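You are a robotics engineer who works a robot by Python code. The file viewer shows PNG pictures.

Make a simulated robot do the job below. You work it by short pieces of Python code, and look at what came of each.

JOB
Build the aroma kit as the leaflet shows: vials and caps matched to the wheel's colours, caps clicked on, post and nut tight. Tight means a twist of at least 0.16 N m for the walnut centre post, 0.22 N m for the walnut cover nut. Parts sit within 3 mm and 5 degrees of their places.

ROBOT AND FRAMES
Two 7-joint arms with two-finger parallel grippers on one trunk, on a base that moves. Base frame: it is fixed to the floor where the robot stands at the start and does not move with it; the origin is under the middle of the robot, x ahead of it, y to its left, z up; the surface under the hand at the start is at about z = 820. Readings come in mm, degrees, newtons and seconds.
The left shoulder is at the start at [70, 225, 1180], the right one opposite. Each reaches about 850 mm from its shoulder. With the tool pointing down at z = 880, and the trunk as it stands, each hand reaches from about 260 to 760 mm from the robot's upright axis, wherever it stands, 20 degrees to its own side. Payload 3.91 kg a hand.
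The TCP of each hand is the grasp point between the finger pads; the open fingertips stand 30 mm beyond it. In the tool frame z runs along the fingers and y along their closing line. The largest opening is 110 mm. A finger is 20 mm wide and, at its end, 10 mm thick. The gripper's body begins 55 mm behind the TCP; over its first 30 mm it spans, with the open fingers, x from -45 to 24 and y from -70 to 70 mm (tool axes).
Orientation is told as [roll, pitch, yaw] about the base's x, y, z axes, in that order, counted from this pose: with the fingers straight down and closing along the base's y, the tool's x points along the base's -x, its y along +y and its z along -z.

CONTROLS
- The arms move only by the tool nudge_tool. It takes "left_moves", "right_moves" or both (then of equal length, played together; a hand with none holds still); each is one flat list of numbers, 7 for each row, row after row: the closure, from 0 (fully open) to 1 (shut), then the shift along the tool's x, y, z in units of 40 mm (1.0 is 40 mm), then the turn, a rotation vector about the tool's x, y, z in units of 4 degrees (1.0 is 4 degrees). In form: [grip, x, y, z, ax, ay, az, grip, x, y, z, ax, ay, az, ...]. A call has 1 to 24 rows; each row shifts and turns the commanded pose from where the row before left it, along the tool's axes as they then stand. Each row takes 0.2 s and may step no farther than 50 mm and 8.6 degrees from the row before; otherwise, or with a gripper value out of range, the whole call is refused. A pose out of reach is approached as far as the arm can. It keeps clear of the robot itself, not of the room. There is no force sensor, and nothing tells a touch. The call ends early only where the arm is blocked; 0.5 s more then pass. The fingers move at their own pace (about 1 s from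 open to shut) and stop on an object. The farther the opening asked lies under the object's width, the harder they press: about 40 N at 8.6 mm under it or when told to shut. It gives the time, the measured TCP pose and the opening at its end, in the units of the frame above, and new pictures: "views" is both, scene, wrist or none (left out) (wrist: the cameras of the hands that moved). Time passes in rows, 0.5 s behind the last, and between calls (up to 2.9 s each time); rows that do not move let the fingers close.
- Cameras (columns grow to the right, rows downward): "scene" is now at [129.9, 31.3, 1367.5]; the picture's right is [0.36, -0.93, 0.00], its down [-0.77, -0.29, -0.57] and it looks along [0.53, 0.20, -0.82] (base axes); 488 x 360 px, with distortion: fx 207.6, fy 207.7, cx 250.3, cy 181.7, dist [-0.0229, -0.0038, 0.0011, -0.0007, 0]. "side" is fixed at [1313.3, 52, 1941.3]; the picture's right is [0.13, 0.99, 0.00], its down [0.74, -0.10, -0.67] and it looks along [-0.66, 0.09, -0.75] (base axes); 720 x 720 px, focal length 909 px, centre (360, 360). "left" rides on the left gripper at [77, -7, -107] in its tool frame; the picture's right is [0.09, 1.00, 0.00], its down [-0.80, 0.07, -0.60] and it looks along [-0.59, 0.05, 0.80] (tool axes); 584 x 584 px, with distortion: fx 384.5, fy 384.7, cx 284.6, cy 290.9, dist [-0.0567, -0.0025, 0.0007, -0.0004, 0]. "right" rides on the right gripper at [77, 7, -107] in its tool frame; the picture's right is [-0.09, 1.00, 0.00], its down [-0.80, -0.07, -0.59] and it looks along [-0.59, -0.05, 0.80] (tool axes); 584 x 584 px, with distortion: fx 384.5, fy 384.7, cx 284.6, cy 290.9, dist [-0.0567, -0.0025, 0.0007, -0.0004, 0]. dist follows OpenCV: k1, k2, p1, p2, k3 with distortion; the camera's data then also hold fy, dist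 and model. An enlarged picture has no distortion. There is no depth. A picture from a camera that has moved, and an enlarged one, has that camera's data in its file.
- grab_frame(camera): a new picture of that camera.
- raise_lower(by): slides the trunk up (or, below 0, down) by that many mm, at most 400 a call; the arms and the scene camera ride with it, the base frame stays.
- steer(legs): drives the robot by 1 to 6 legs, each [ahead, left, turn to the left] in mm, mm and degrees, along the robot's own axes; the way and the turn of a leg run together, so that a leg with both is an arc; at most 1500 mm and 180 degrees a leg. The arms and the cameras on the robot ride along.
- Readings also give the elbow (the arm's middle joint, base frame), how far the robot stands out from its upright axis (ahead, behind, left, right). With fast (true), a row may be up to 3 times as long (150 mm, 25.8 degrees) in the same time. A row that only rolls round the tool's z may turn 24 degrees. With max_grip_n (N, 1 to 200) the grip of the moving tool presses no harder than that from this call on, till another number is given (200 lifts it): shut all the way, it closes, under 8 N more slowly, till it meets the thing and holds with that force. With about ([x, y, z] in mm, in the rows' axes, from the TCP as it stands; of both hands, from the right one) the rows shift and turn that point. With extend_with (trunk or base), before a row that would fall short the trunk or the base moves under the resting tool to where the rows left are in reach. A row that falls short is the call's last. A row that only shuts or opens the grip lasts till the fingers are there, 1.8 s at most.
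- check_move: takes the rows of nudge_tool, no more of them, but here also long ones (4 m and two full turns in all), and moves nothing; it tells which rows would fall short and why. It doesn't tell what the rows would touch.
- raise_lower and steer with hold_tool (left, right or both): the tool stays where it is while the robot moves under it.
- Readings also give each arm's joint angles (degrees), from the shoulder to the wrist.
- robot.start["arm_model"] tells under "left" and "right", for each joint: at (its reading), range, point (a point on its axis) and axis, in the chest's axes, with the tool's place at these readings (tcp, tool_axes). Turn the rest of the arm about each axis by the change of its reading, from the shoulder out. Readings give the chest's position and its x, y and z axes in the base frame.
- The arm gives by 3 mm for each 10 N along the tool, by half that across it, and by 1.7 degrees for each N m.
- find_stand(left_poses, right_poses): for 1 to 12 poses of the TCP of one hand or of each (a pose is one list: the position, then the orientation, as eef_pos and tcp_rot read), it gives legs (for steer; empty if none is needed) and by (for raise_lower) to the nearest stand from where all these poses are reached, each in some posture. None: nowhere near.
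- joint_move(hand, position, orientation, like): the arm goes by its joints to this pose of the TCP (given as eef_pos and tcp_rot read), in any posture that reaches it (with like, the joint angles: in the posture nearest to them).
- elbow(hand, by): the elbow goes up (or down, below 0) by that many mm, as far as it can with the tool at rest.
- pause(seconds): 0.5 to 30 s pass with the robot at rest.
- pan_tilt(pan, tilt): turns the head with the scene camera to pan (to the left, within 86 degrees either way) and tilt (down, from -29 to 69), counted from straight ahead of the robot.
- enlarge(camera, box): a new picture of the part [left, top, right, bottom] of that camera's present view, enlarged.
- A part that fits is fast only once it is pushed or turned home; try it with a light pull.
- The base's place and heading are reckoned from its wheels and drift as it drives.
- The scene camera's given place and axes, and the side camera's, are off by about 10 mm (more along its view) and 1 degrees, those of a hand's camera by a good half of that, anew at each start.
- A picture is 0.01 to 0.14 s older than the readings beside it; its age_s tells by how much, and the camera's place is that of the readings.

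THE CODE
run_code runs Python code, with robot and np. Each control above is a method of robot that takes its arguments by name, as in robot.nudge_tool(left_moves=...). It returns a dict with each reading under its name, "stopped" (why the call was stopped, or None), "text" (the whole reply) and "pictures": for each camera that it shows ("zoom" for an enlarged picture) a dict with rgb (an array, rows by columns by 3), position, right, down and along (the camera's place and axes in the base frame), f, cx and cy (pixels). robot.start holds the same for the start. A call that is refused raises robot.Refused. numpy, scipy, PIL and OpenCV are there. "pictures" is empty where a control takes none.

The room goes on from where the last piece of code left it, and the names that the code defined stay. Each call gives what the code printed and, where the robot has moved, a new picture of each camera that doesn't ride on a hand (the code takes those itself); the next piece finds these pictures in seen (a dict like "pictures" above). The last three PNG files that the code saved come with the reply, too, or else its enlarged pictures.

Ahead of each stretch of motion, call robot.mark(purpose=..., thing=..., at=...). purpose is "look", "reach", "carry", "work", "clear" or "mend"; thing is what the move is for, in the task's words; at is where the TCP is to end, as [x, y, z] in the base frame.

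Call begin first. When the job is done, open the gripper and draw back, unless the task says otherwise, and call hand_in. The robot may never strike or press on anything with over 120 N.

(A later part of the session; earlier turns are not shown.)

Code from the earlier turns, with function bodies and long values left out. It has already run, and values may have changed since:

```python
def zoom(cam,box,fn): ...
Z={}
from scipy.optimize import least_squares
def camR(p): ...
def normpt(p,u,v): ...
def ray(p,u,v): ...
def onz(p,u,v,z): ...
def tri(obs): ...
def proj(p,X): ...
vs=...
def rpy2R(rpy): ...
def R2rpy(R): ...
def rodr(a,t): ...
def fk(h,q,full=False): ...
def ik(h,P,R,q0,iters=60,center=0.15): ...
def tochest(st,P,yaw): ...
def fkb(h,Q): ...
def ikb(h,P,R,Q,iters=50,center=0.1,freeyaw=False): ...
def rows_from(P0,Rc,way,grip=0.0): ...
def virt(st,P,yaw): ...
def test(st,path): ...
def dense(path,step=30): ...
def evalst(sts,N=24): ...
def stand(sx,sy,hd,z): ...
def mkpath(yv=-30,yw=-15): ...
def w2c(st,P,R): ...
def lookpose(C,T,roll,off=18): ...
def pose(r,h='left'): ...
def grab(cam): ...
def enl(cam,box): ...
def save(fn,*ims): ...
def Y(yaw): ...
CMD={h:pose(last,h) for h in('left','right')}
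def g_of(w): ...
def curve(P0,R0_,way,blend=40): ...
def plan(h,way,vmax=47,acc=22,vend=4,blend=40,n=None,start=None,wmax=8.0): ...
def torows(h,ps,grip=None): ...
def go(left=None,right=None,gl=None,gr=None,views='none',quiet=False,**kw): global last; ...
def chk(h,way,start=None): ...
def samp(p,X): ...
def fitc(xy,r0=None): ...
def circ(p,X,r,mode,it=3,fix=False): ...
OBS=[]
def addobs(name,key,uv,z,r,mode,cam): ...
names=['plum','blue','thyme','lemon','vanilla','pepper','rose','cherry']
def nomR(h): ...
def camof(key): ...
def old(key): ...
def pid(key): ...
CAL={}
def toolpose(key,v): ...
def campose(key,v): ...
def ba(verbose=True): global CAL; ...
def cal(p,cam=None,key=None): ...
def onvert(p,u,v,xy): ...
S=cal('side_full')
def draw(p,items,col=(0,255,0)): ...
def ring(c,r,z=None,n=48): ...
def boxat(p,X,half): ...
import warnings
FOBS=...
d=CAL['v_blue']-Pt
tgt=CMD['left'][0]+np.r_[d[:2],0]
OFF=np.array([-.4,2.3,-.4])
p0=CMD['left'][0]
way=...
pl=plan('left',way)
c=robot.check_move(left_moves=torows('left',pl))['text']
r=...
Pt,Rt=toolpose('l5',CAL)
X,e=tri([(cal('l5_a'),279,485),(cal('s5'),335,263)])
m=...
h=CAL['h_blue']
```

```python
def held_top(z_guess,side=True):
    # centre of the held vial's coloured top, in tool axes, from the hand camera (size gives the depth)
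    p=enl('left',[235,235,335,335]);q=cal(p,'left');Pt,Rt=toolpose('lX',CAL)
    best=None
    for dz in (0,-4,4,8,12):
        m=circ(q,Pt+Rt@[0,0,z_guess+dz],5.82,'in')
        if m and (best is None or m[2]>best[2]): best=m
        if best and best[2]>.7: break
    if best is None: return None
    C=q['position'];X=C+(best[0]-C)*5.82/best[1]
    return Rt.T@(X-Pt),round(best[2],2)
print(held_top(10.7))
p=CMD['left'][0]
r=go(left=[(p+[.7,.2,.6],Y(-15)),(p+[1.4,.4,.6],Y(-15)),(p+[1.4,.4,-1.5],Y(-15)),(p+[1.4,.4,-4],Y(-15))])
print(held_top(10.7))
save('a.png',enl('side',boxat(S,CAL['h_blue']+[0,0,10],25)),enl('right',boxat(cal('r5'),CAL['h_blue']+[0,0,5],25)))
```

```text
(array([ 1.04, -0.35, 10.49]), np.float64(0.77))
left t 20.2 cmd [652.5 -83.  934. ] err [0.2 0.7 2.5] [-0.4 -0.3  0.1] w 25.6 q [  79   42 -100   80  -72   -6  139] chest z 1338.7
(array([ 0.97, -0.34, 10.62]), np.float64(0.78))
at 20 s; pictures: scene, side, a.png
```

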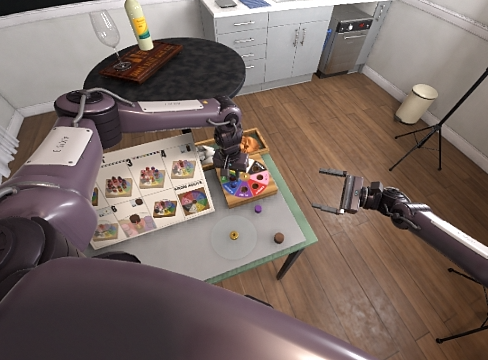

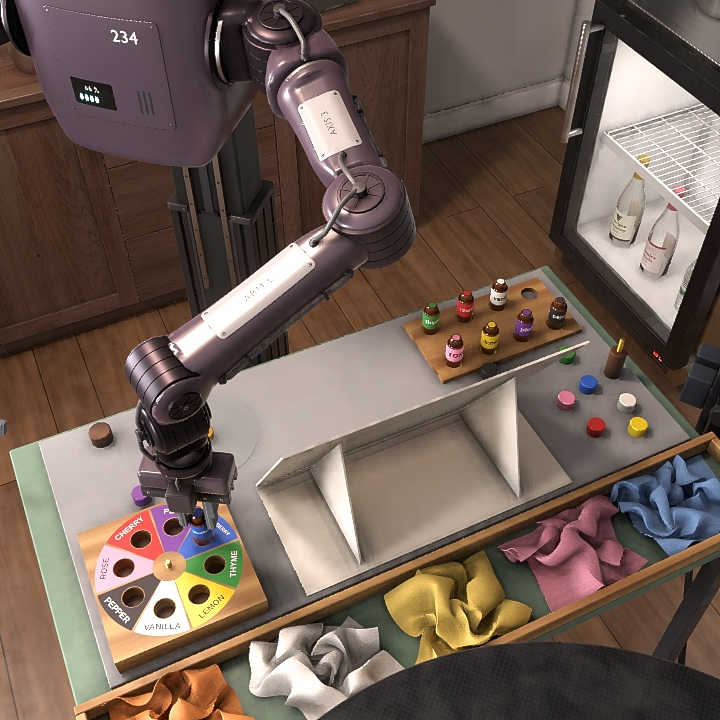

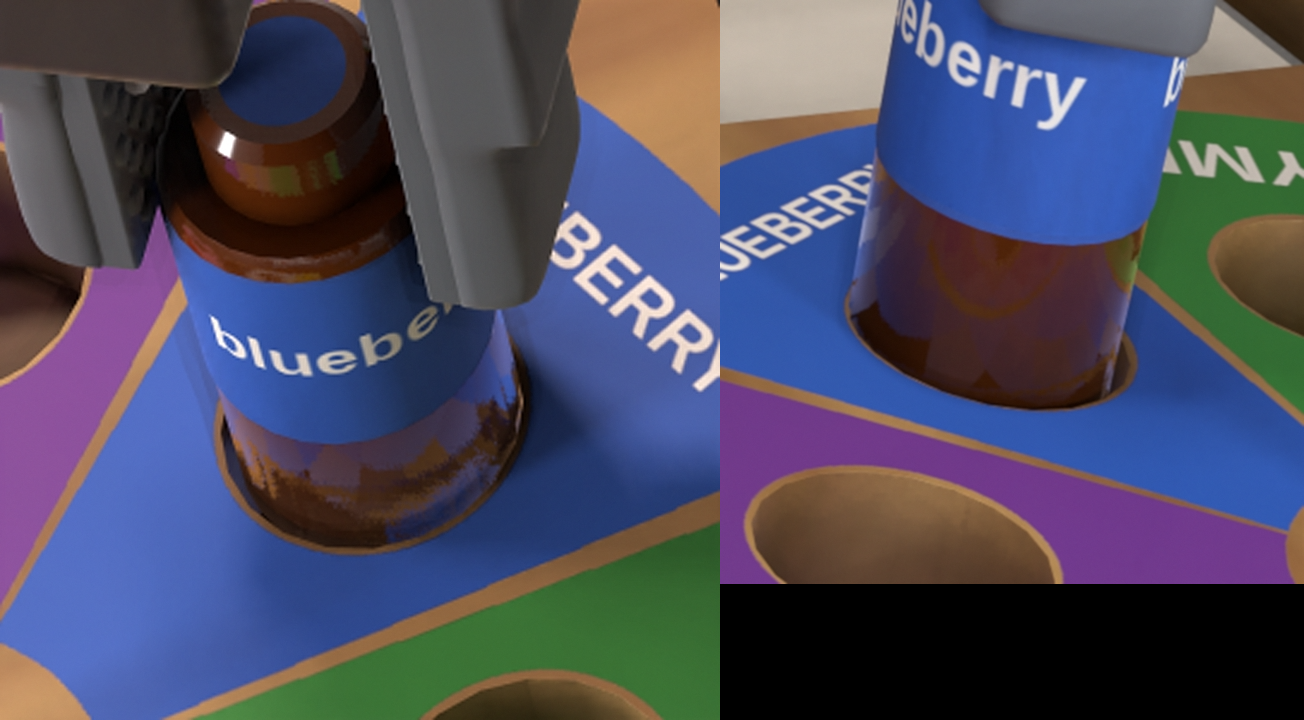

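```python
p=CMD['left'][0]
r=go(left=plan('left',[(p+[0,.2,-17],-15)],vmax=7))
print(held_top(10.7))
def top_from_side(X,r=5.82):
    zz=cal(enl('side',boxat(S,X,60)),'side');return zz,circ(zz,X,r,'in')
t=held_top(10.7);Pt,Rt=toolpose('lX',CAL);X=Pt+Rt@t[0];print(X)
zz,m=top_from_side(X);print(m)
save('a.png',enl('side',boxat(S,CAL['h_blue']+[0,0,20],25)),enl('right',boxat(cal('r5'),CAL['h_blue']+[0,0,15],25)))
```

```text
left t 21.3 cmd [652.5 -82.8 917. ] err [-0.9  2.1  3.7] [-0.3 -0.3  0.1] w 25.6 q [  78   40 -100   78  -70   -6  138] chest z 1338.6
(array([ 0.98, -0.33, 10.6 ]), np.float64(0.77))
[650.94 -81.01 909.2 ]
(array([650.47, -81.51, 909.2 ]), np.float64(5.845460734684227), np.float64(0.7888888888888889))
at 21 s; pictures: scene, side, a.png
```

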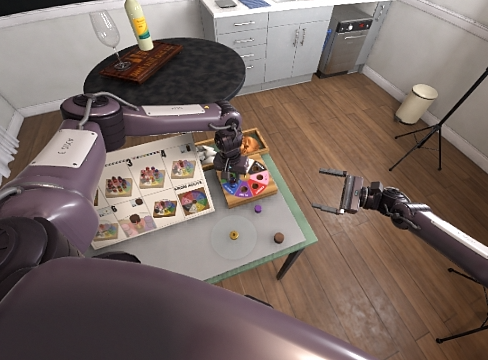

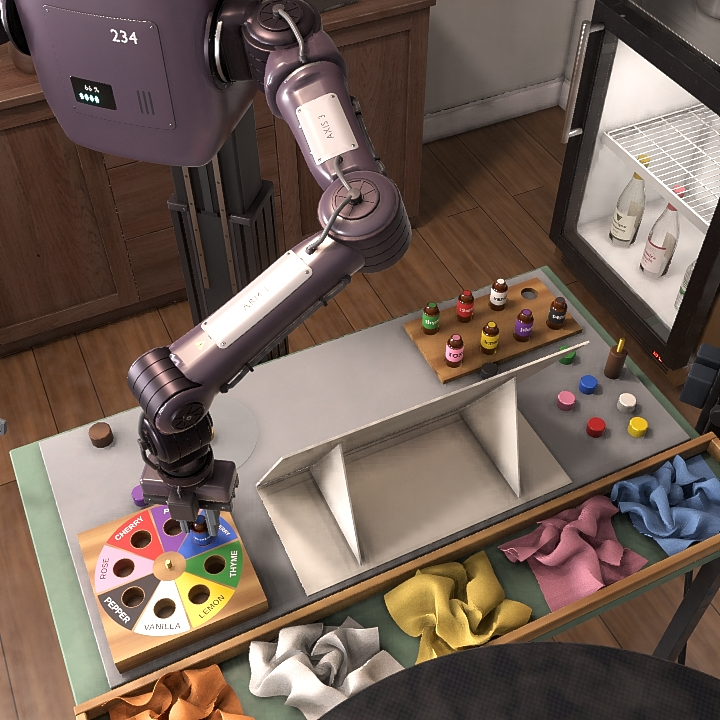

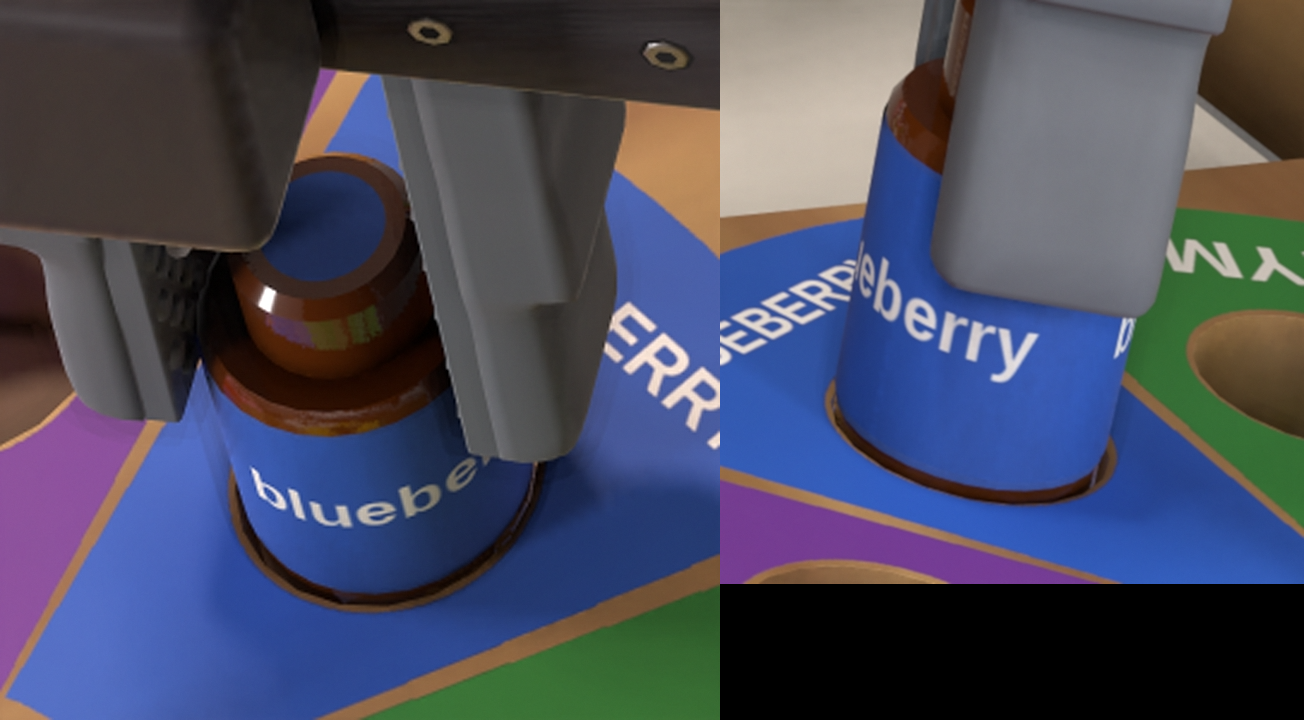

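```python
OFFR=np.array([-.4,2.5,-.4]);OFFW=np.array([-.7,1.5,2.8])
def seat_check(n):
    h=CAL['h_'+n];zz,m=top_from_side(np.r_[h[:2],909.])
    return m and ((m[0]-h)[:2].round(2),round(m[2],2))
def run(way,gl=None,tail=0,**kw):
    pl=plan('left',way,**kw);pl+= [pl[-1]]*tail
    if len(pl)>24: pl=plan('left',way,**{**kw,'vmax':49.5,'acc':30});pl+= [pl[-1]]*tail
    c=robot.check_move(left_moves=torows('left',pl,gl))['text']
    if 'short' in c: raise RuntimeError(c)
    return go(left=pl,gl=gl)
def vial_in_tool(n):
    p=enl('left',[225,235,345,355]);q=cal(p,'left');Pt,Rt=toolpose('lX',CAL)
    m=circ(q,CAL['v_'+n],5.82,'in')
    if m is None: return p,None
    C=q['position'];X=C+(m[0]-C)*5.82/m[1]
    return p,(Rt.T@(m[0]-Pt),Rt.T@(X-Pt),round(m[2],2))
def to_vial(n):
    p0=CMD['left'][0];v=CAL['v_'+n]-OFFR
    robot.mark(purpose='reach',thing='the %s vial'%NAME[n],at=[*CAL['v_'+n][:2].round(0),895])
    via=[400,270,962] if v[0]<340 else [420,260,962]
    way=[([*p0[:2],965],-15,22),([545,-75,965],-15,70),([480,130,962],-15,80),(via,-15,70),([*v[:2],955],-15,22),([*v[:2],895.5],-15)]
    return run(way,gl=g_of(40))
NAME={n:n for n in names};NAME['blue']='blueberry'
robot.mark(purpose='clear',thing='the blueberry vial',at=[651,-81,965])
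r=go(left=[CMD['left']],gl=g_of(36))
print('seat',seat_check('blue'))
r=to_vial('vanilla')
print('seat',seat_check('blue'))
p,m=vial_in_tool('vanilla');print(m)
save('a.png',p,enl('right',boxat(cal('r5'),CAL['h_blue']+[0,0,20],30)))
```

```text
left t 22.0 cmd [652.5 -82.8 917. ] err [-0.9  2.4  0.7] [-0.2 -0.3 -0. ] w 35.5 q [  77   40 -100   78  -70   -6  138] chest z 1338.6
seat (array([-0.76,  0.46]), np.float64(0.71))
left t 26.9 cmd [252.3 423.7 895.5] err [-0.8  1.6 -0.5] [-0.2 -0.3 -0. ] w 39.5 q [  48  127 -137  110   -6    4   74] chest z 1337.7
seat (array([-0.75,  0.43]), np.float64(1.0))
(array([ 0.05, -0.03, -2.65]), array([ 0.02, -0.03, -2.63]), np.float64(0.87))
at 27 s; pictures: scene, side, a.png
```

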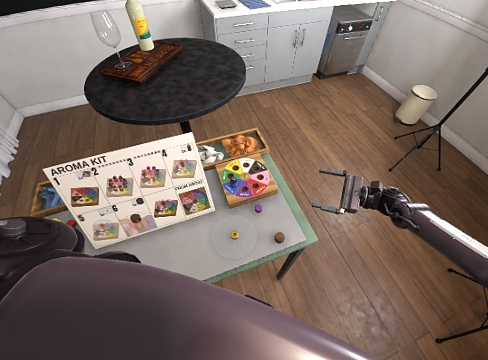

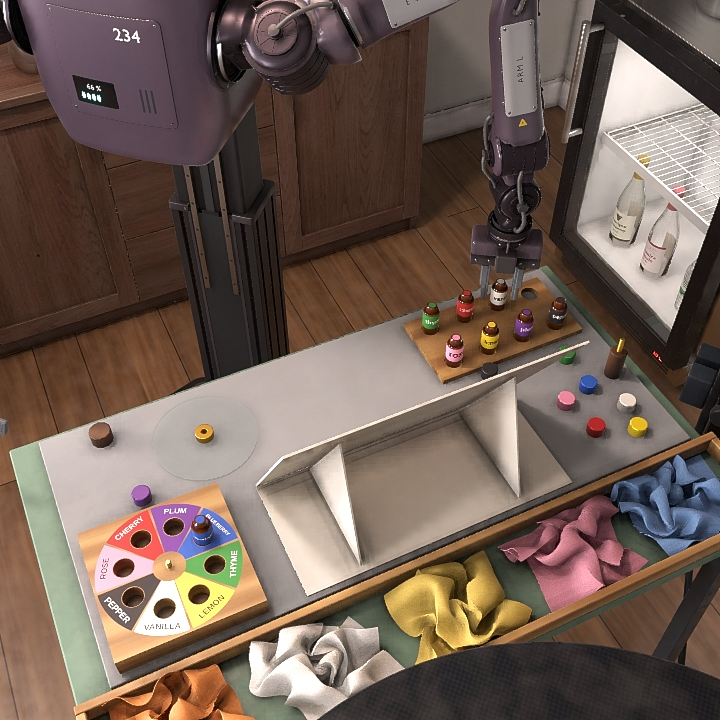

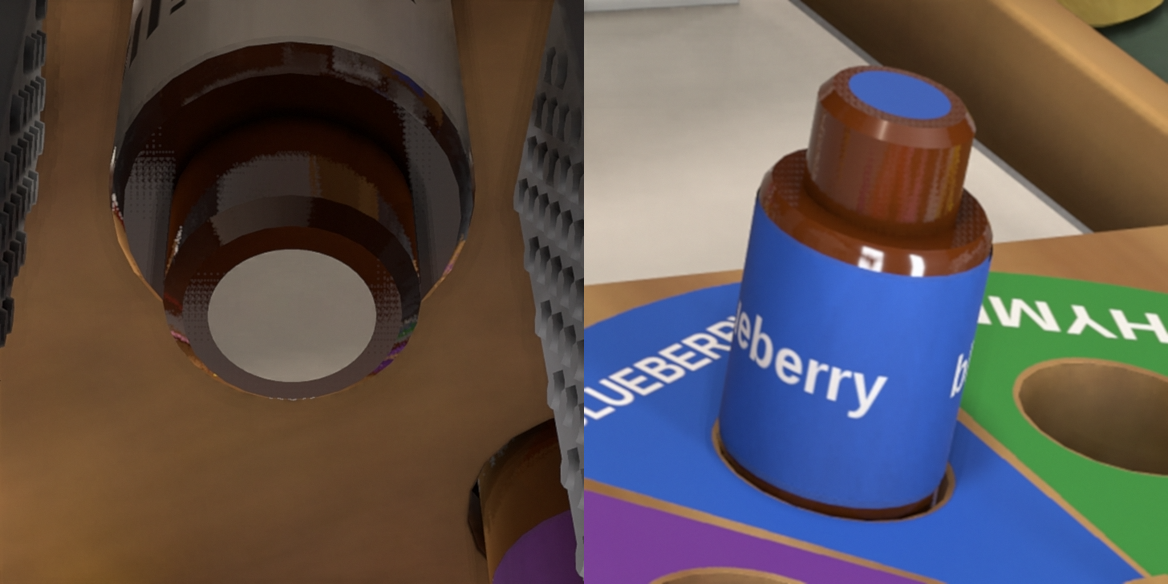

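```python
OFFW=np.array([-.7,1.8,.5])
def carry_vial(n,hover=12):
    p0=CMD['left'][0];h=CAL['h_'+n]-OFFW
    robot.mark(purpose='carry',thing='the %s vial'%NAME[n],at=[*CAL['h_'+n][:2].round(0),907])
    go(left=[CMD['left']],gl=1.0,max_grip_n=36,quiet=True)
    lift=[(p0+[0,0,dz],Y(-15)) for dz in(2,6,12,22)]
    via=[400,280,982] if p0[0]<340 else [420,262,982]
    way=[([*p0[:2],982],-15,40),(via,-15,80),([480,130,985],-15,80),([548,-75,988],-15,70),([*h[:2],988],-15,28),([*h[:2],h[2]+63.4+hover],-15)]
    pl=lift+plan('left',way,start=lift[-1],vmax=49,acc=28)
    c=robot.check_move(left_moves=torows('left',pl[:24]))['text']
    if 'short' in c: raise RuntimeError(c)
    if len(pl)>24:
        print('rows',len(pl));go(left=lift,quiet=True);pl=pl[4:]
    return go(left=pl)
TILES=[[40,60,290,310],[290,60,540,310],[60,150,280,370],[310,150,530,370]]
def wheel_in_tool(n,skip=()):
    # wheel shift as the hand camera sees it, from the free holes
    Z['lY']=grab('left');full=cal(Z['lY'],'left');Pt,Rt=toolpose('lX',CAL);ds=[];obs=[]
    for k in names:
        if k in skip or k==n: continue
        u,v=proj(full,CAL['h_'+k])[0]
        if not(25<u<560 and 25<v<350): continue
        q=cal(enl('left',boxat(full,CAL['h_'+k],55)),'left');m=circ(q,CAL['h_'+k],14.8,'out')
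        if m and m[2]>.5: ds.append(np.r_[m[0]-CAL['h_'+k],m[1:]]);print('  ',k,ds[-1])
    return Pt,Rt,np.array(ds)
DONE=['blue']
r=carry_vial('vanilla',16)
t=held_top(-2.6);print(t)
Pt,Rt,ds=wheel_in_tool('vanilla',DONE)
h=CAL['h_vanilla'];hs_=h+np.median(ds[:,:3],0);print('hole in tool',Rt.T@(hs_-Pt),'tool',Pt-CMD['left'][0],R2rpy(Rt))
Z['r6']=grab('right')
a=cal(enl('side',boxat(S,h+[0,0,25],35)),'side');b=cal(enl('right',boxat(cal('r6'),h+[0,0,25],35)),'right')
save('a.png',a,b);save('b.png',Z['lY'],enl('left',[215,110,355,250]))
```

```text
left t 34.3 cmd [ 749.2 -135.6  944.8] err [-2.3  2.1  0.2] [-0.1  0.   0.1] w 25.3 q [  85   17 -116   41  -68   17  129] chest z 1339.3
(array([-0.65, -0.01, -0.9 ]), np.float64(0.56))
   thyme [ 0.13  1.14  0.   14.82  1.  ]
   lemon [ 0.23  1.18  0.   14.82  0.87]
   pepper [ 0.31  1.11  0.   14.82  1.  ]
   rose [ 0.24  1.    0.   14.75  1.  ]
hole in tool [-1.93  0.8  80.23] tool [-2.5   2.91  1.33] [ -0.19  -0.03 -14.91]
at 34 s; pictures: scene, side, a.png, b.png
```

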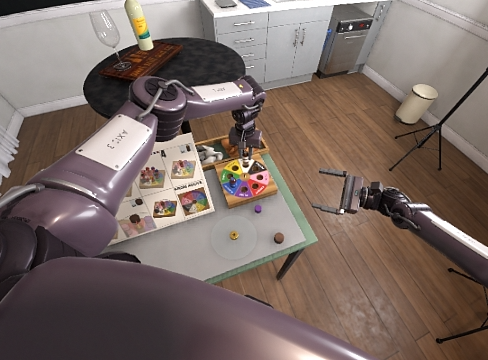

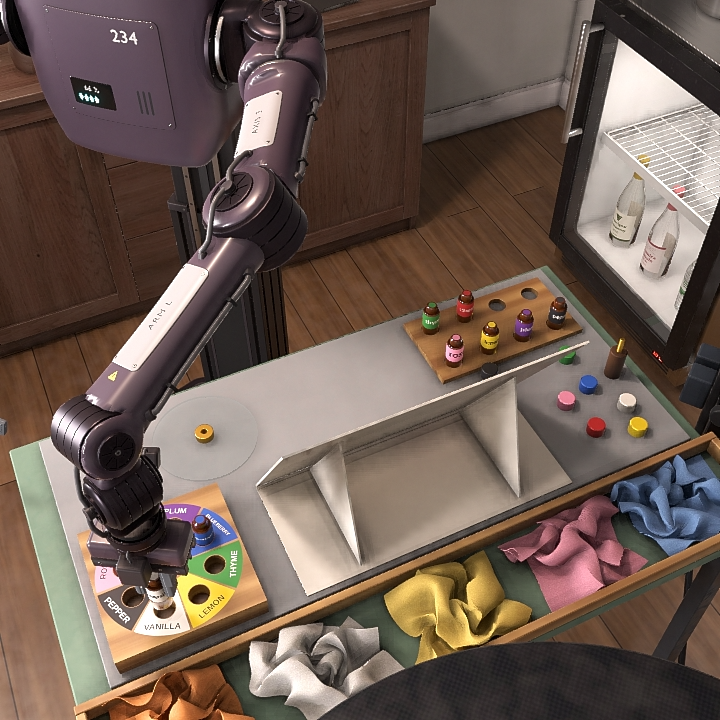

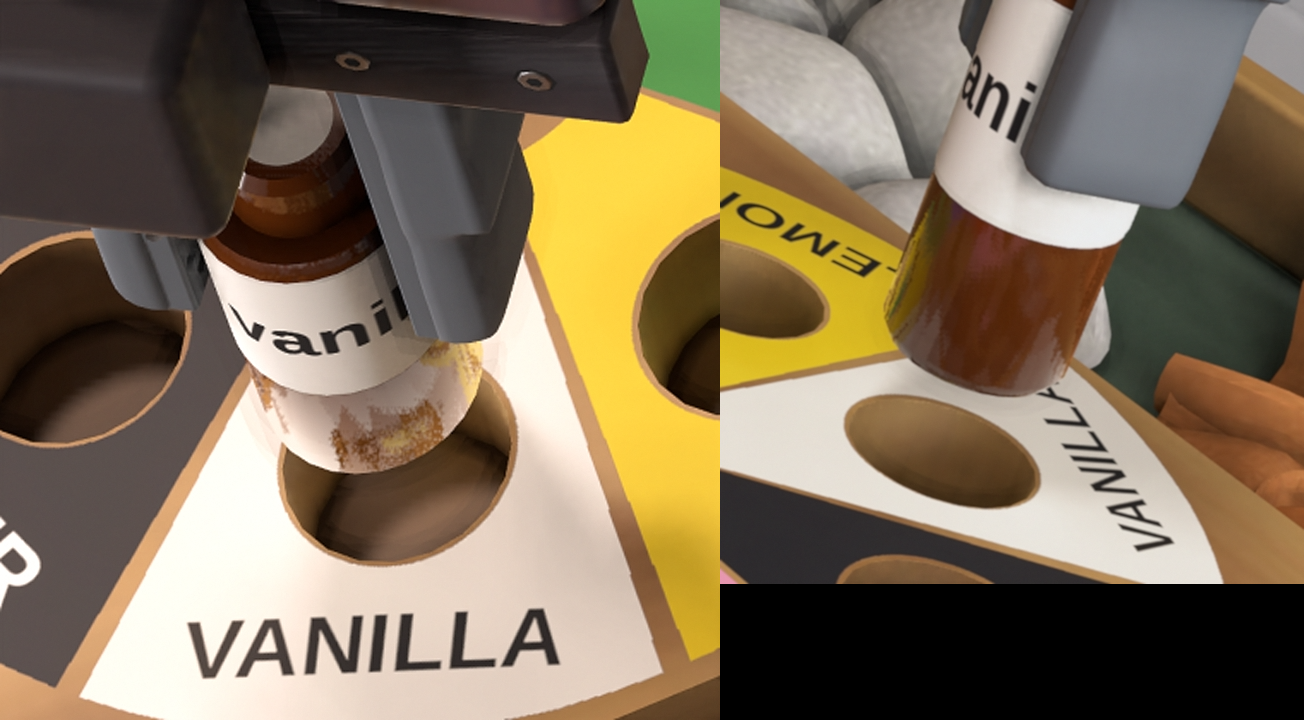

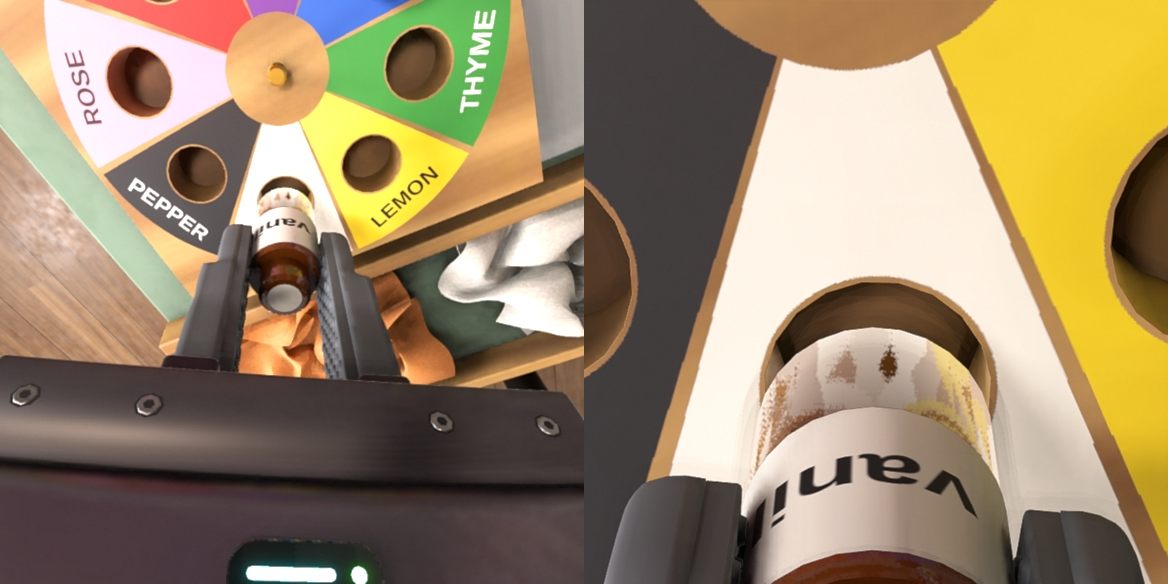

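```python
def shifted(q,d):
    q=dict(q);q['position']=q['position']-d;return q
m=circ(b,h,14.8,'out');print(m[0]-h,m[1:]);b2=shifted(b,m[0]-h)
m=circ(a,h,14.8,'out');print(m and (m[0]-h,m[1:]))
Ptw=Pt-np.median(ds[:,:3],0)
def vialrings(Pt,Rt,t,L=(16,40.5,63.5),r=13.4): return [ring([t[0],t[1],t[2]+l],r)@Rt.T+Pt for l in L]
it=vialrings(Ptw,Rt,[0,-.1,-2.0],L=(42.5,63.5))
c=cal(enl('left',[215,140,355,280]),'left');c=shifted(c,np.median(ds[:,:3],0))
save('a.png',draw(a,it)[130:,60:640],draw(b2,it),draw(c,it))
```

```text
[-0.76  0.11  0.  ] (np.float64(14.734406692080764), np.float64(0.6222222222222222))
(array([-0.16, -0.08,  0.  ]), (np.float64(14.863024843494282), np.float64(0.3)))
at 34 s; pictures: a.png
```

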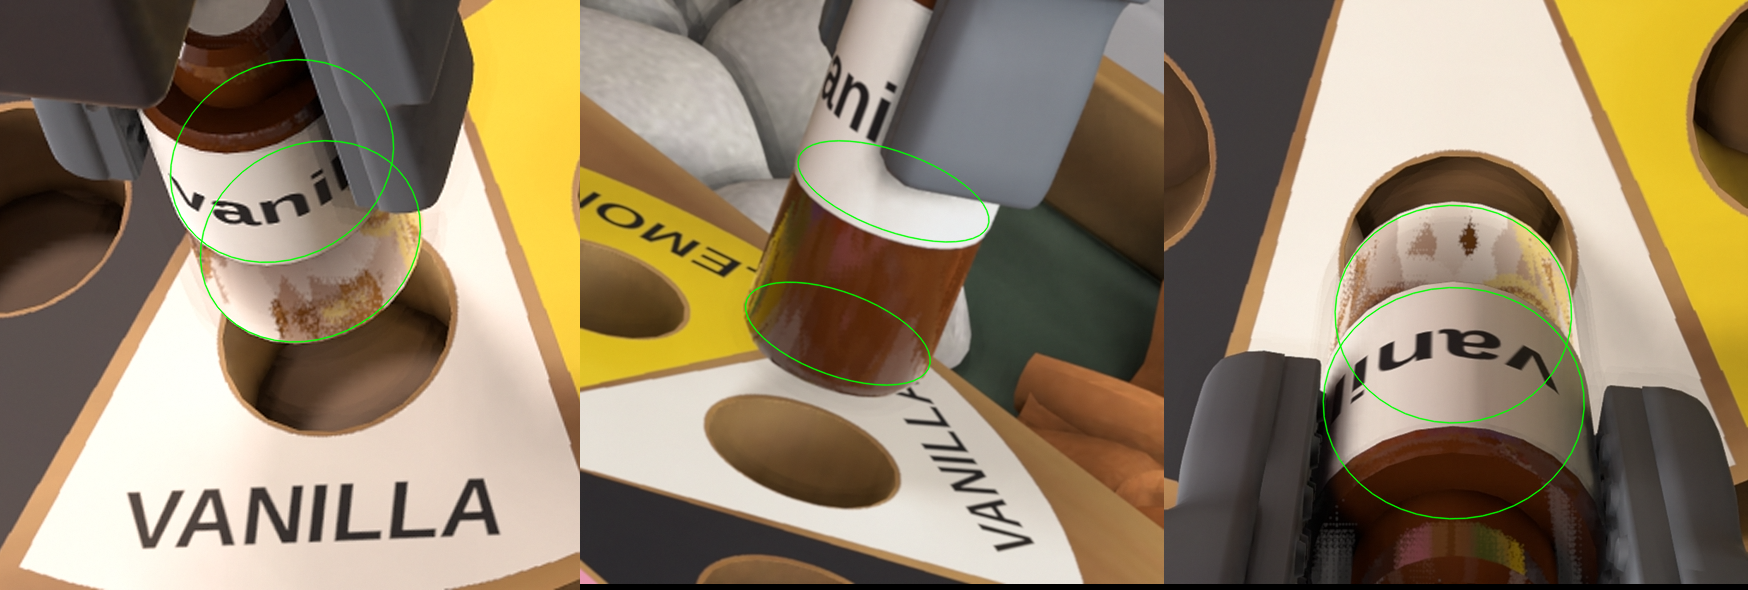

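```python
def insert(dxy,ztop_tool):
    p=CMD['left'][0]+np.r_[dxy[:2],0];zs=909.7+ztop_tool-.7-.8;zrim=zs+.8+22.1
    zz=[z for z in (zrim+7,zrim+2.5,zrim-1,zrim-5,zrim-11,zs+5,zs+1,zs) if z<CMD['left'][0][2]-1]
    return go(left=[(np.r_[p[:2],z],Y(-15)) for z in zz])
def release(n):
    robot.mark(purpose='clear',thing='the %s vial'%NAME[n],at=[*CAL['h_'+n][:2].round(0),965])
    go(left=[CMD['left']],gl=g_of(35));DONE.append(n)
r=insert(Rt@np.array([-2.0,.9,0]),-2.0)
print(held_top(-2))
save('a.png',enl('side',boxat(S,h+[0,0,20],30)),enl('right',boxat(cal('r6'),h+[0,0,20],30)))
```

```text
left t 36.4 cmd [ 751.3 -135.3  906.2] err [-1.3  0.8  1.7] [-0.1  0.1  0.1] w 25.3 q [  80   12 -118   30  -64   20  126] chest z 1339.3
(array([ 0.31, -0.17, -2.02]), np.float64(0.63))
at 36 s; pictures: scene, side, a.png
```

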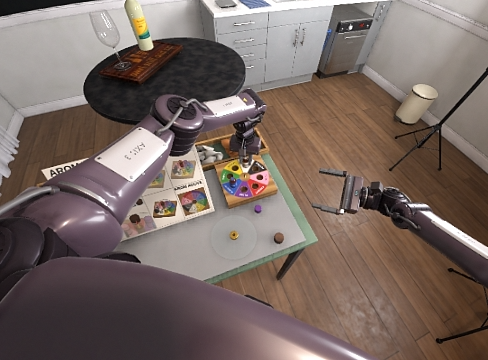

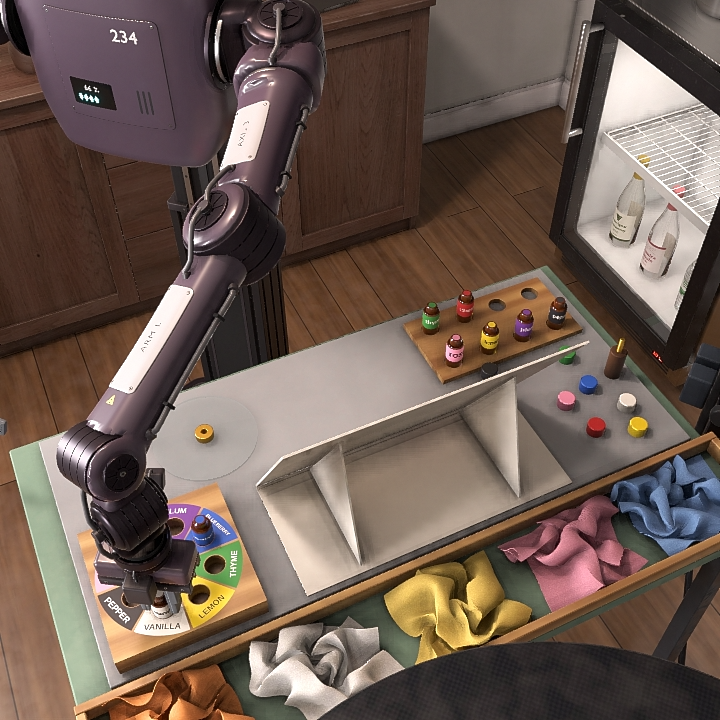

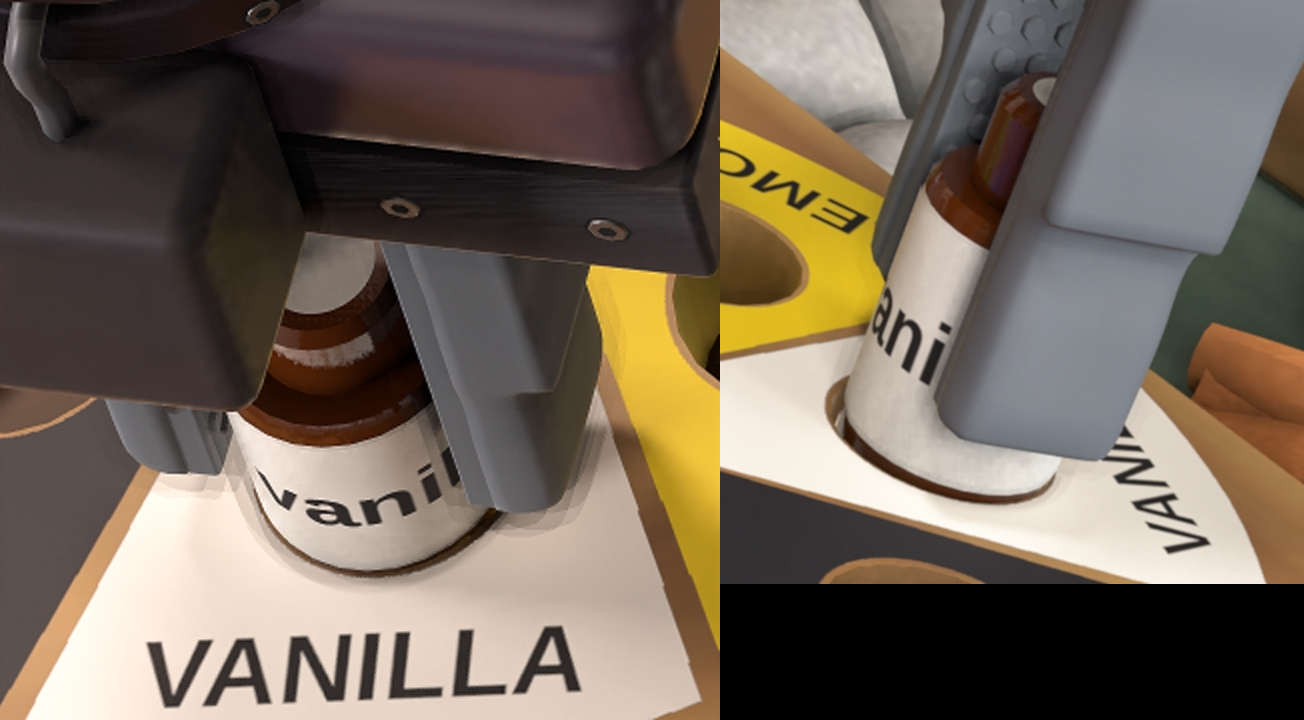

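```python
def top_z(x0,y0):
    p=enl('left',[235,240,335,340]);q=cal(p,'left');Pt,Rt=toolpose('lX',CAL);best=None
    for dz in (0,4,8,12):
        m=circ(q,Pt+Rt@[x0,y0,-2.4+dz],5.82,'in',fix=True)
        if m and (best is None or m[2]>best[2]): best=m
        if best and best[2]>.6: break
    if best is None: return None
    C=Rt.T@(q['position']-Pt);X=Rt.T@(best[0]-Pt);t=(x0-C[0])/(X[0]-C[0])
    return C+(X-C)*t,round(best[2],2)
def locate(feats):
    # feats: (X, r, mode, min quality); gives the tool pose that fits them
    full=cal(grab('left'),'left');Pt,Rt=toolpose('lX',CAL);rays=[]
    for X,rad,mode,qmin in feats:
        u,v=proj(full,X)[0]
        if not(25<u<560 and 25<v<350): continue
        q=cal(enl('left',boxat(full,X,55)),'left');m=circ(q,X,rad,mode,fix=True)
        if m and m[2]>qmin and np.linalg.norm(m[0]-X)<3.5:
            d=m[0]-q['position'];rays.append((X,q['position'],d/np.linalg.norm(d),m[2]))
    def res(t):
        return np.concatenate([np.cross(X-C-t,d)/.15*w for X,C,d,w in rays]+[t/[2,2,.7]])
    s=least_squares(res,np.zeros(3),loss='soft_l1')
    print('  located from',len(rays),'shift',s.x,'res',np.abs(s.fun[:-3]).max()*.15 if rays else None)
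    return Pt+s.x,Rt,len(rays),full
VT={}
def place(n,pre):
    carry_vial(n,10)
    t=top_z(pre[0],-.1);print('  top',t)
    feats=[(CAL['h_'+k],14.8,'out',.25 if k==n else .5) for k in names if k not in DONE]+[(VT[k],5.82,'in',.6) for k in VT]
    Pt,Rt,k,full=locate(feats)
    d=CAL['h_'+n]-(Pt+Rt@[pre[0]+.15,-.1,t[0][2]+64]);print('  foot to hole',d,'tool err',Pt-CMD['left'][0])
    assert k>=1 and np.linalg.norm(d[:2])<3.5 and abs(t[0][2]+2.4)<3
    r=insert(d,t[0][2]);e=pose(r)[0]-CMD['left'][0];t2=top_z(pre[0],-.1);print('  top after',t2)
    im=enl('right',boxat(cal('r6'),CAL['h_'+n]+[0,0,20],35))
    assert e[2]<4.5 and abs(t2[0][2]-t[0][2])<1.5
    return im
def update_tops():
    for k in DONE:
        zz,m=top_from_side(np.r_[CAL['h_'+k][:2],909.7])
        if m and m[2]>.8: VT[k]=m[0]
    print({k:(VT[k]-CAL['h_'+k])[:2].round(1) for k in VT})
def fetch(n):
    to_vial(n);update_tops();p,m=vial_in_tool(n);print('  vial in tool',m)
    assert m and m[2]>.4 and np.abs(m[0][:2]).max()<3
    pre=m[0].copy()
    if abs(pre[1])>.7 or abs(pre[0])>1.5:
        P,R=CMD['left'];go(left=[(P+R@[pre[0],pre[1],0],R)],gl=g_of(34));p,m=vial_in_tool(n);print('  now',m);pre=m[0].copy()
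    return pre
release('vanilla')
pre=fetch('pepper');im=place('pepper',pre)
save('a.png',im)
```

```text
left t 37.8 cmd [ 751.3 -135.3  906.2] err [-1.5  1.3  2. ] [0.  0.1 0. ] w 35.3 q [  80   12 -118   30  -64   20  126] chest z 1339.3
left t 43.4 cmd [309.5 509.5 895.5] err [-0.3  2.3 -0.6] [-0.2  0.1  0.1] w 40.3 q [  67  128 -132   90  -29   14   65] chest z 1339.4
{'blue': array([-0.3,  0.5]), 'vanilla': array([ 0.7, -0.5])}
  vial in tool (array([-0.14, -0.3 , -1.87]), array([ 0.48, -0.36, -2.67]), np.float64(1.0))
rows 25
left t 51.1 cmd [ 727.4 -176.2  938.7] err [-1.6  0.2  1.8] [-0.3 -0.2 -0.1] w 25.4 q [  84   12 -116   39  -67   16  132] chest z 1340.5
  top (array([-0.14,  0.16, -2.71]), np.float64(0.81))
  located from 4 shift [-0.   -0.64 -0.78] res 0.06452535157156802
  foot to hole [  0.44   1.69 -13.48] tool err [-1.29  0.45  1.87]
left t 53.0 cmd [ 727.8 -174.5  905.5] err [-0.2  0.6  1.7] [-0.4 -0.3 -0. ] w 25.3 q [  80    9 -117   33  -64   17  131] chest z 1341.1
  top after (array([-0.14,  0.13, -2.71]), np.float64(0.77))
at 53 s; pictures: scene, side, a.png
```

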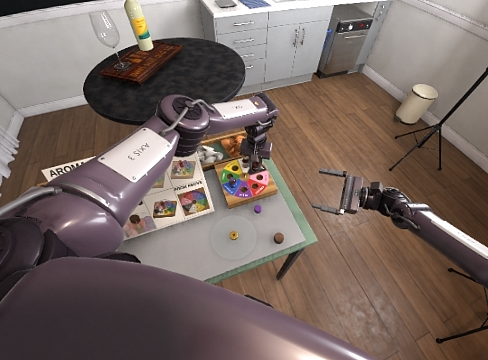

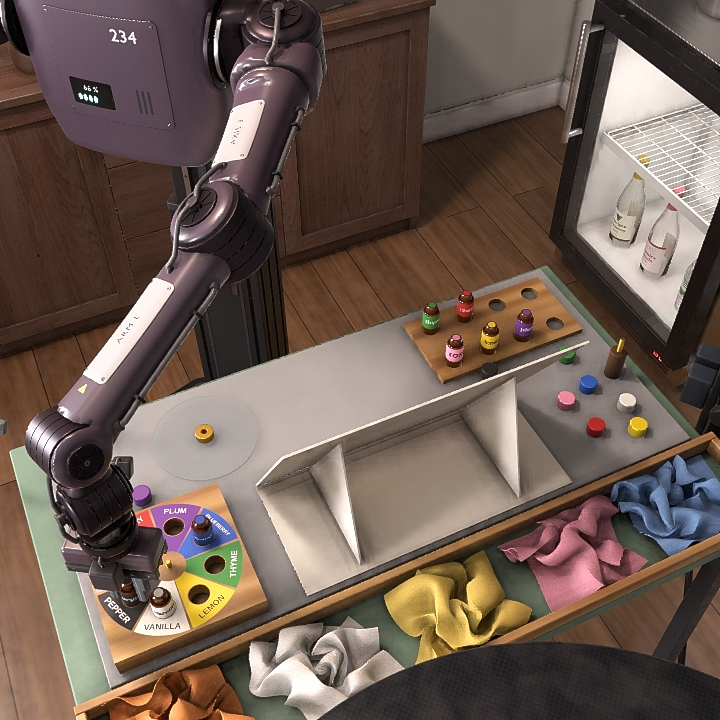

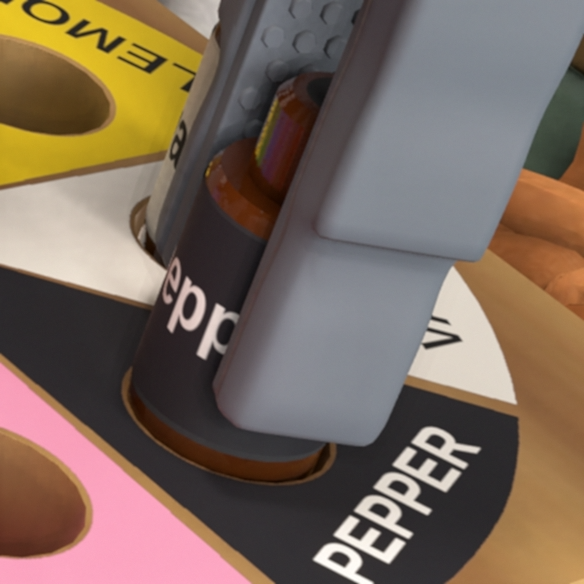

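```python
OFFW=np.array([-1.0,1.2,1.2])
def release(n):
    robot.mark(purpose='clear',thing='the %s vial'%NAME[n],at=[*CAL['h_'+n][:2].round(0),965])
    go(left=[CMD['left']],gl=g_of(32),quiet=True);DONE.append(n)
def checked(pl,gl=None):
    c=robot.check_move(left_moves=torows('left',pl,gl))['text']
    if 'short' in c: raise RuntimeError(c)
    return go(left=pl,gl=gl)
def fit24(way,nmax=24,**kw):
    pl=plan('left',way,**kw)
    if len(pl)>nmax: pl=plan('left',way,**{**kw,'vmax':49.8,'acc':36})
    return pl
def to_vial(n):
    p0=CMD['left'][0];v=CAL['v_'+n]-OFFR
    robot.mark(purpose='reach',thing='the %s vial'%NAME[n],at=[*CAL['v_'+n][:2].round(0),895])
    via=[400,270,962] if v[0]<340 else [420,250,962]
    way=[([*p0[:2],972],-15,22),([548,-75,970],-15,70),([480,130,965],-15,80),(via,-15,60),([*v[:2],955],-15,22),([*v[:2],895.5],-15)]
    pl=fit24(way);return checked(pl,[g_of(32 if i<3 else 40) for i in range(len(pl))])
def insert(d):
    p=CMD['left'][0]+np.r_[d[:2],0];zrim=p[2]+d[2]+2;zs=zrim-22.1-.8
    zz=[z for z in (zrim+6,zrim+2.5,zrim-1,zrim-5,zrim-11,zs+5,zs+1,zs) if z<p[2]-1]
    return go(left=[(np.r_[p[:2],z],Y(-15)) for z in zz])
def place(n,pre):
    carry_vial(n,9)
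    t=top_z(pre[0],-.1);print('  top',t)
    feats=[(CAL['h_'+k],14.8,'out',.25 if k==n else .5) for k in names if k not in DONE]+[(VT[k],5.82,'in',.6) for k in VT]
    Pt,Rt,k,full=locate(feats)
    d=CAL['h_'+n]-(Pt+Rt@[pre[0]+.15,0,t[0][2]+64]);print('  foot to hole',d,'tool err',Pt-CMD['left'][0])
    assert k>=1 and np.linalg.norm(d[:2])<3.5 and abs(t[0][2]+2.4)<3
    r=insert(d);e=pose(r)[0]-CMD['left'][0];t2=top_z(pre[0],-.1);print('  top after',t2)
    im=enl('right',boxat(cal('r6'),CAL['h_'+n]+[0,0,20],35))
    assert e[2]<4.8 and abs(t2[0][2]-t[0][2])<1.5
    return im
release('pepper')
pre=fetch('lemon');im0=enl('right',boxat(cal('r6'),CAL['h_pepper']+[0,0,20],35));im=place('lemon',pre)
save('a.png',im0,im)
```

```text
left t 59.1 cmd [348.  385.3 895.5] err [-0.4  3.2  1.1] [-0.1 -0.1 -0. ] w 40.3 q [  69  131 -127  112  -36   -4   75] chest z 1339.2
{'blue': array([-0.3,  0.5]), 'vanilla': array([ 0.6, -0.5]), 'pepper': array([-0.2,  0.5])}
  vial in tool (array([-0.17, -1.12, -1.04]), array([-0.03, -1.14, -1.22]), np.float64(1.0))
left t 60.0 cmd [347.8 384.2 895.5] err [0.8 3.  0.8] [-0.2  0.1  0. ] w 34.2 q [  69  130 -127  112  -36   -4   75] chest z 1339.2
  now (array([ 1.26,  0.26, -2.49]), array([ 0.68,  0.33, -1.73]), np.float64(0.9))
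left t 66.7 cmd [736.3 -91.1 937.1] err [-1.   2.5  3.3] [-0.2 -0.3 -0. ] w 25.2 q [  85   28 -112   54  -67   10  129] chest z 1341.6
  top (array([ 1.26, -0.44, -2.  ]), np.float64(0.7))
  located from 5 shift [-2.28  0.08  0.84] res 0.09170363850054032
  foot to hole [  2.16  -1.67 -12.55] tool err [-2.09  2.67  3.35]
left t 68.4 cmd [738.5 -92.8 903.6] err [-0.6  1.9  5.2] [-0.1 -0.2 -0.1] w 25.2 q [  81   25 -113   47  -64   11  127] chest z 1341.6
  top after (array([ 1.26, -0.43, -1.98]), np.float64(0.66))
Traceback (most recent call last):
  File "code33", line 35, in <module>
    pre=fetch('lemon');im0=enl('right',boxat(cal('r6'),CAL['h_pepper']+[0,0,20],35));im=place('lemon',pre)
                                                                                        ~~~~~^^^^^^^^^^^^^
  File "code33", line 32, in place
    assert e[2]<4.8 and abs(t2[0][2]-t[0][2])<1.5
           ^^^^^^^^^^^^^^^^^^^^^^^^^^^^^^^^^^^^^^
AssertionError
at 68 s; pictures: scene, side, 211_zoom.png, 213_zoom.png, 214_zoom.png
```

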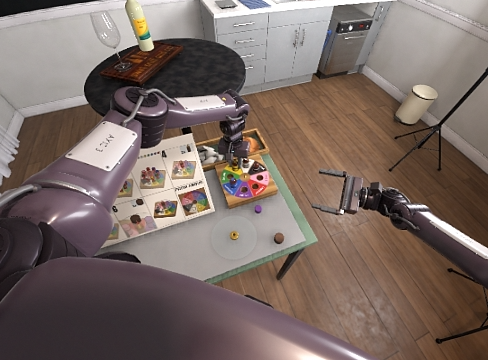

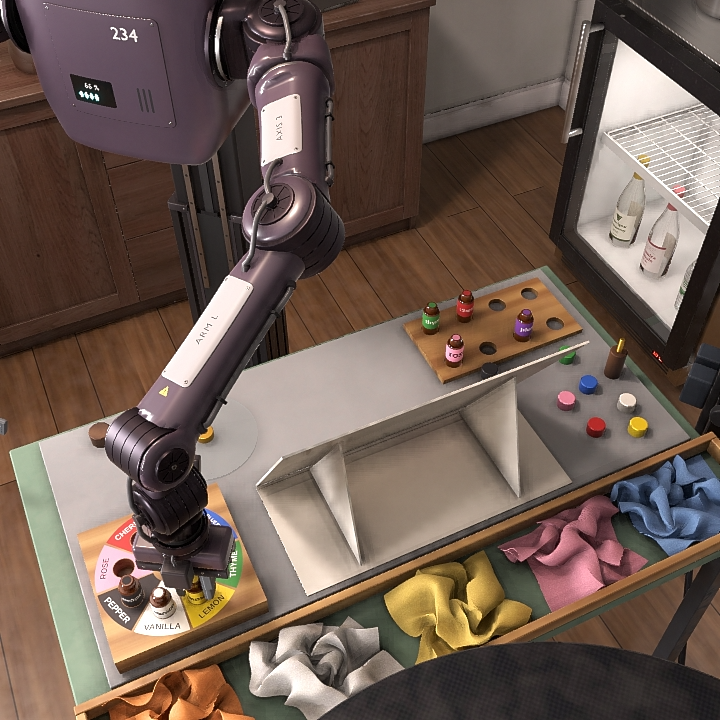

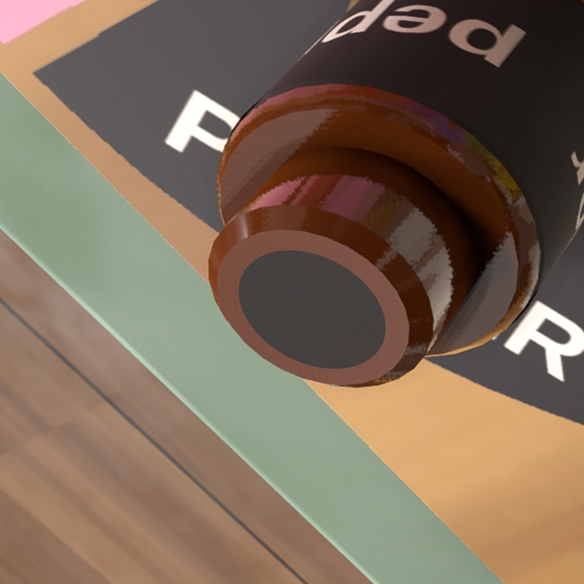

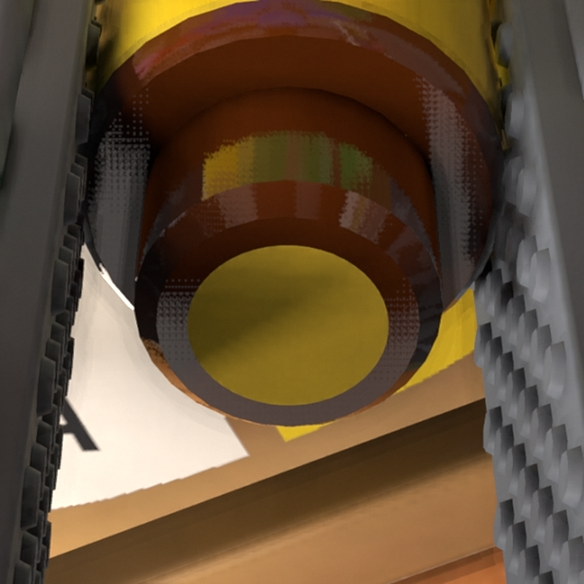

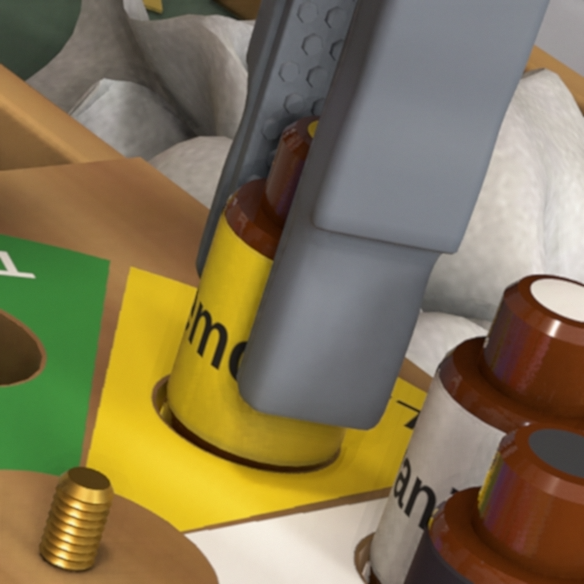

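```python
def place(n,pre,settle=0):
    r0=carry_vial(n,9)
    t=top_z(pre[0],-.1);print('  top',t)
    feats=[(CAL['h_'+k],14.8,'out',.25 if k==n else .5) for k in names if k not in DONE]+[(VT[k],5.82,'in',.6) for k in VT]
    Pt,Rt,k,full=locate(feats)
    if settle:
        print('  before pause',Pt-CMD['left'][0]);r0=robot.pause(seconds=settle);print('  t',r0['t'],pose(r0)[0]-CMD['left'][0]);Pt,Rt,k,full=locate(feats)
    e0=Pt-CMD['left'][0]
    d=CAL['h_'+n]-(Pt+Rt@[pre[0]+.15,0,t[0][2]+64]);print('  foot to hole',d,'tool err',e0)
    assert k>=1 and np.linalg.norm(d[:2])<3.5 and abs(t[0][2]+2.4)<3
    r=insert(d);e=pose(r)[0]-CMD['left'][0];t2=top_z(pre[0],-.1);print('  top after',t2)
    Pt,Rt,k,full=locate(feats);print('  tool err after',Pt-CMD['left'][0],'vial top z',Pt[2]-t2[0][2])
    im=enl('right',boxat(cal('r6'),CAL['h_'+n]+[0,0,20],35))
    assert Pt[2]-t2[0][2]<911.5
    return im
release('lemon')
pre=fetch('rose');im0=enl('right',boxat(cal('r6'),CAL['h_pepper']+[0,0,20],45));im=place('rose',pre,1.0)
save('a.png',im0,im)
```

```text
left t 74.4 cmd [367.2 323.2 895.5] err [1.7 2.  0.9] [-0.2 -0.1 -0.1] w 40.2 q [  76  129 -128  119  -42  -13   82] chest z 1340.3
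{'blue': array([-0.3,  0.5]), 'vanilla': array([ 0.7, -0.5]), 'pepper': array([-0.2,  0.5]), 'lemon': array([ 0.6, -0.2])}
  vial in tool (array([ 1.73, -0.41, -1.55]), array([ 1.71, -0.41, -1.53]), np.float64(1.0))
left t 75.4 cmd [365.4 323.2 895.5] err [ 1.6  2.7 -0.1] [-0.3 -0.  -0. ] w 34.1 q [  76  129 -128  119  -42  -13   82] chest z 1340.3
  now (array([ 0.48, -0.72, -1.43]), array([ 0.41, -0.71, -1.33]), np.float64(0.82))
left t 81.6 cmd [ 683.8 -188.8  937. ] err [-0.4  2.5  1.9] [-0.2 -0.3  0.1] w 25.1 q [  84   18 -110   54  -69    8  140] chest z 1341.0
  top (array([ 0.48, -0.47, -1.97]), np.float64(0.63))
  located from 4 shift [-0.76 -1.25  1.05] res 0.07210719964187717
  before pause [-1.08  2.36  2.57]
  t 82.6 [-0.89  2.35  1.78]
  located from 4 shift [-0.74 -1.28  1.03] res 0.06742809291446861
  foot to hole [  1.05  -1.05 -11.69] tool err [-1.59  2.26  2.53]
left t 84.3 cmd [ 684.8 -189.8  904.4] err [-1.3  1.6  4.4] [-0.1 -0.2  0.1] w 25.1 q [  81   15 -111   49  -66    8  138] chest z 1341.1
  top after (array([ 0.48, -0.46, -1.94]), np.float64(0.6))
  located from 2 shift [-0.44  0.27  0.56] res 0.10009106405621253
  tool err after [-2.03  1.95  3.94] vial top z 910.3078610577944
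at 84 s; pictures: scene, side, a.png
```

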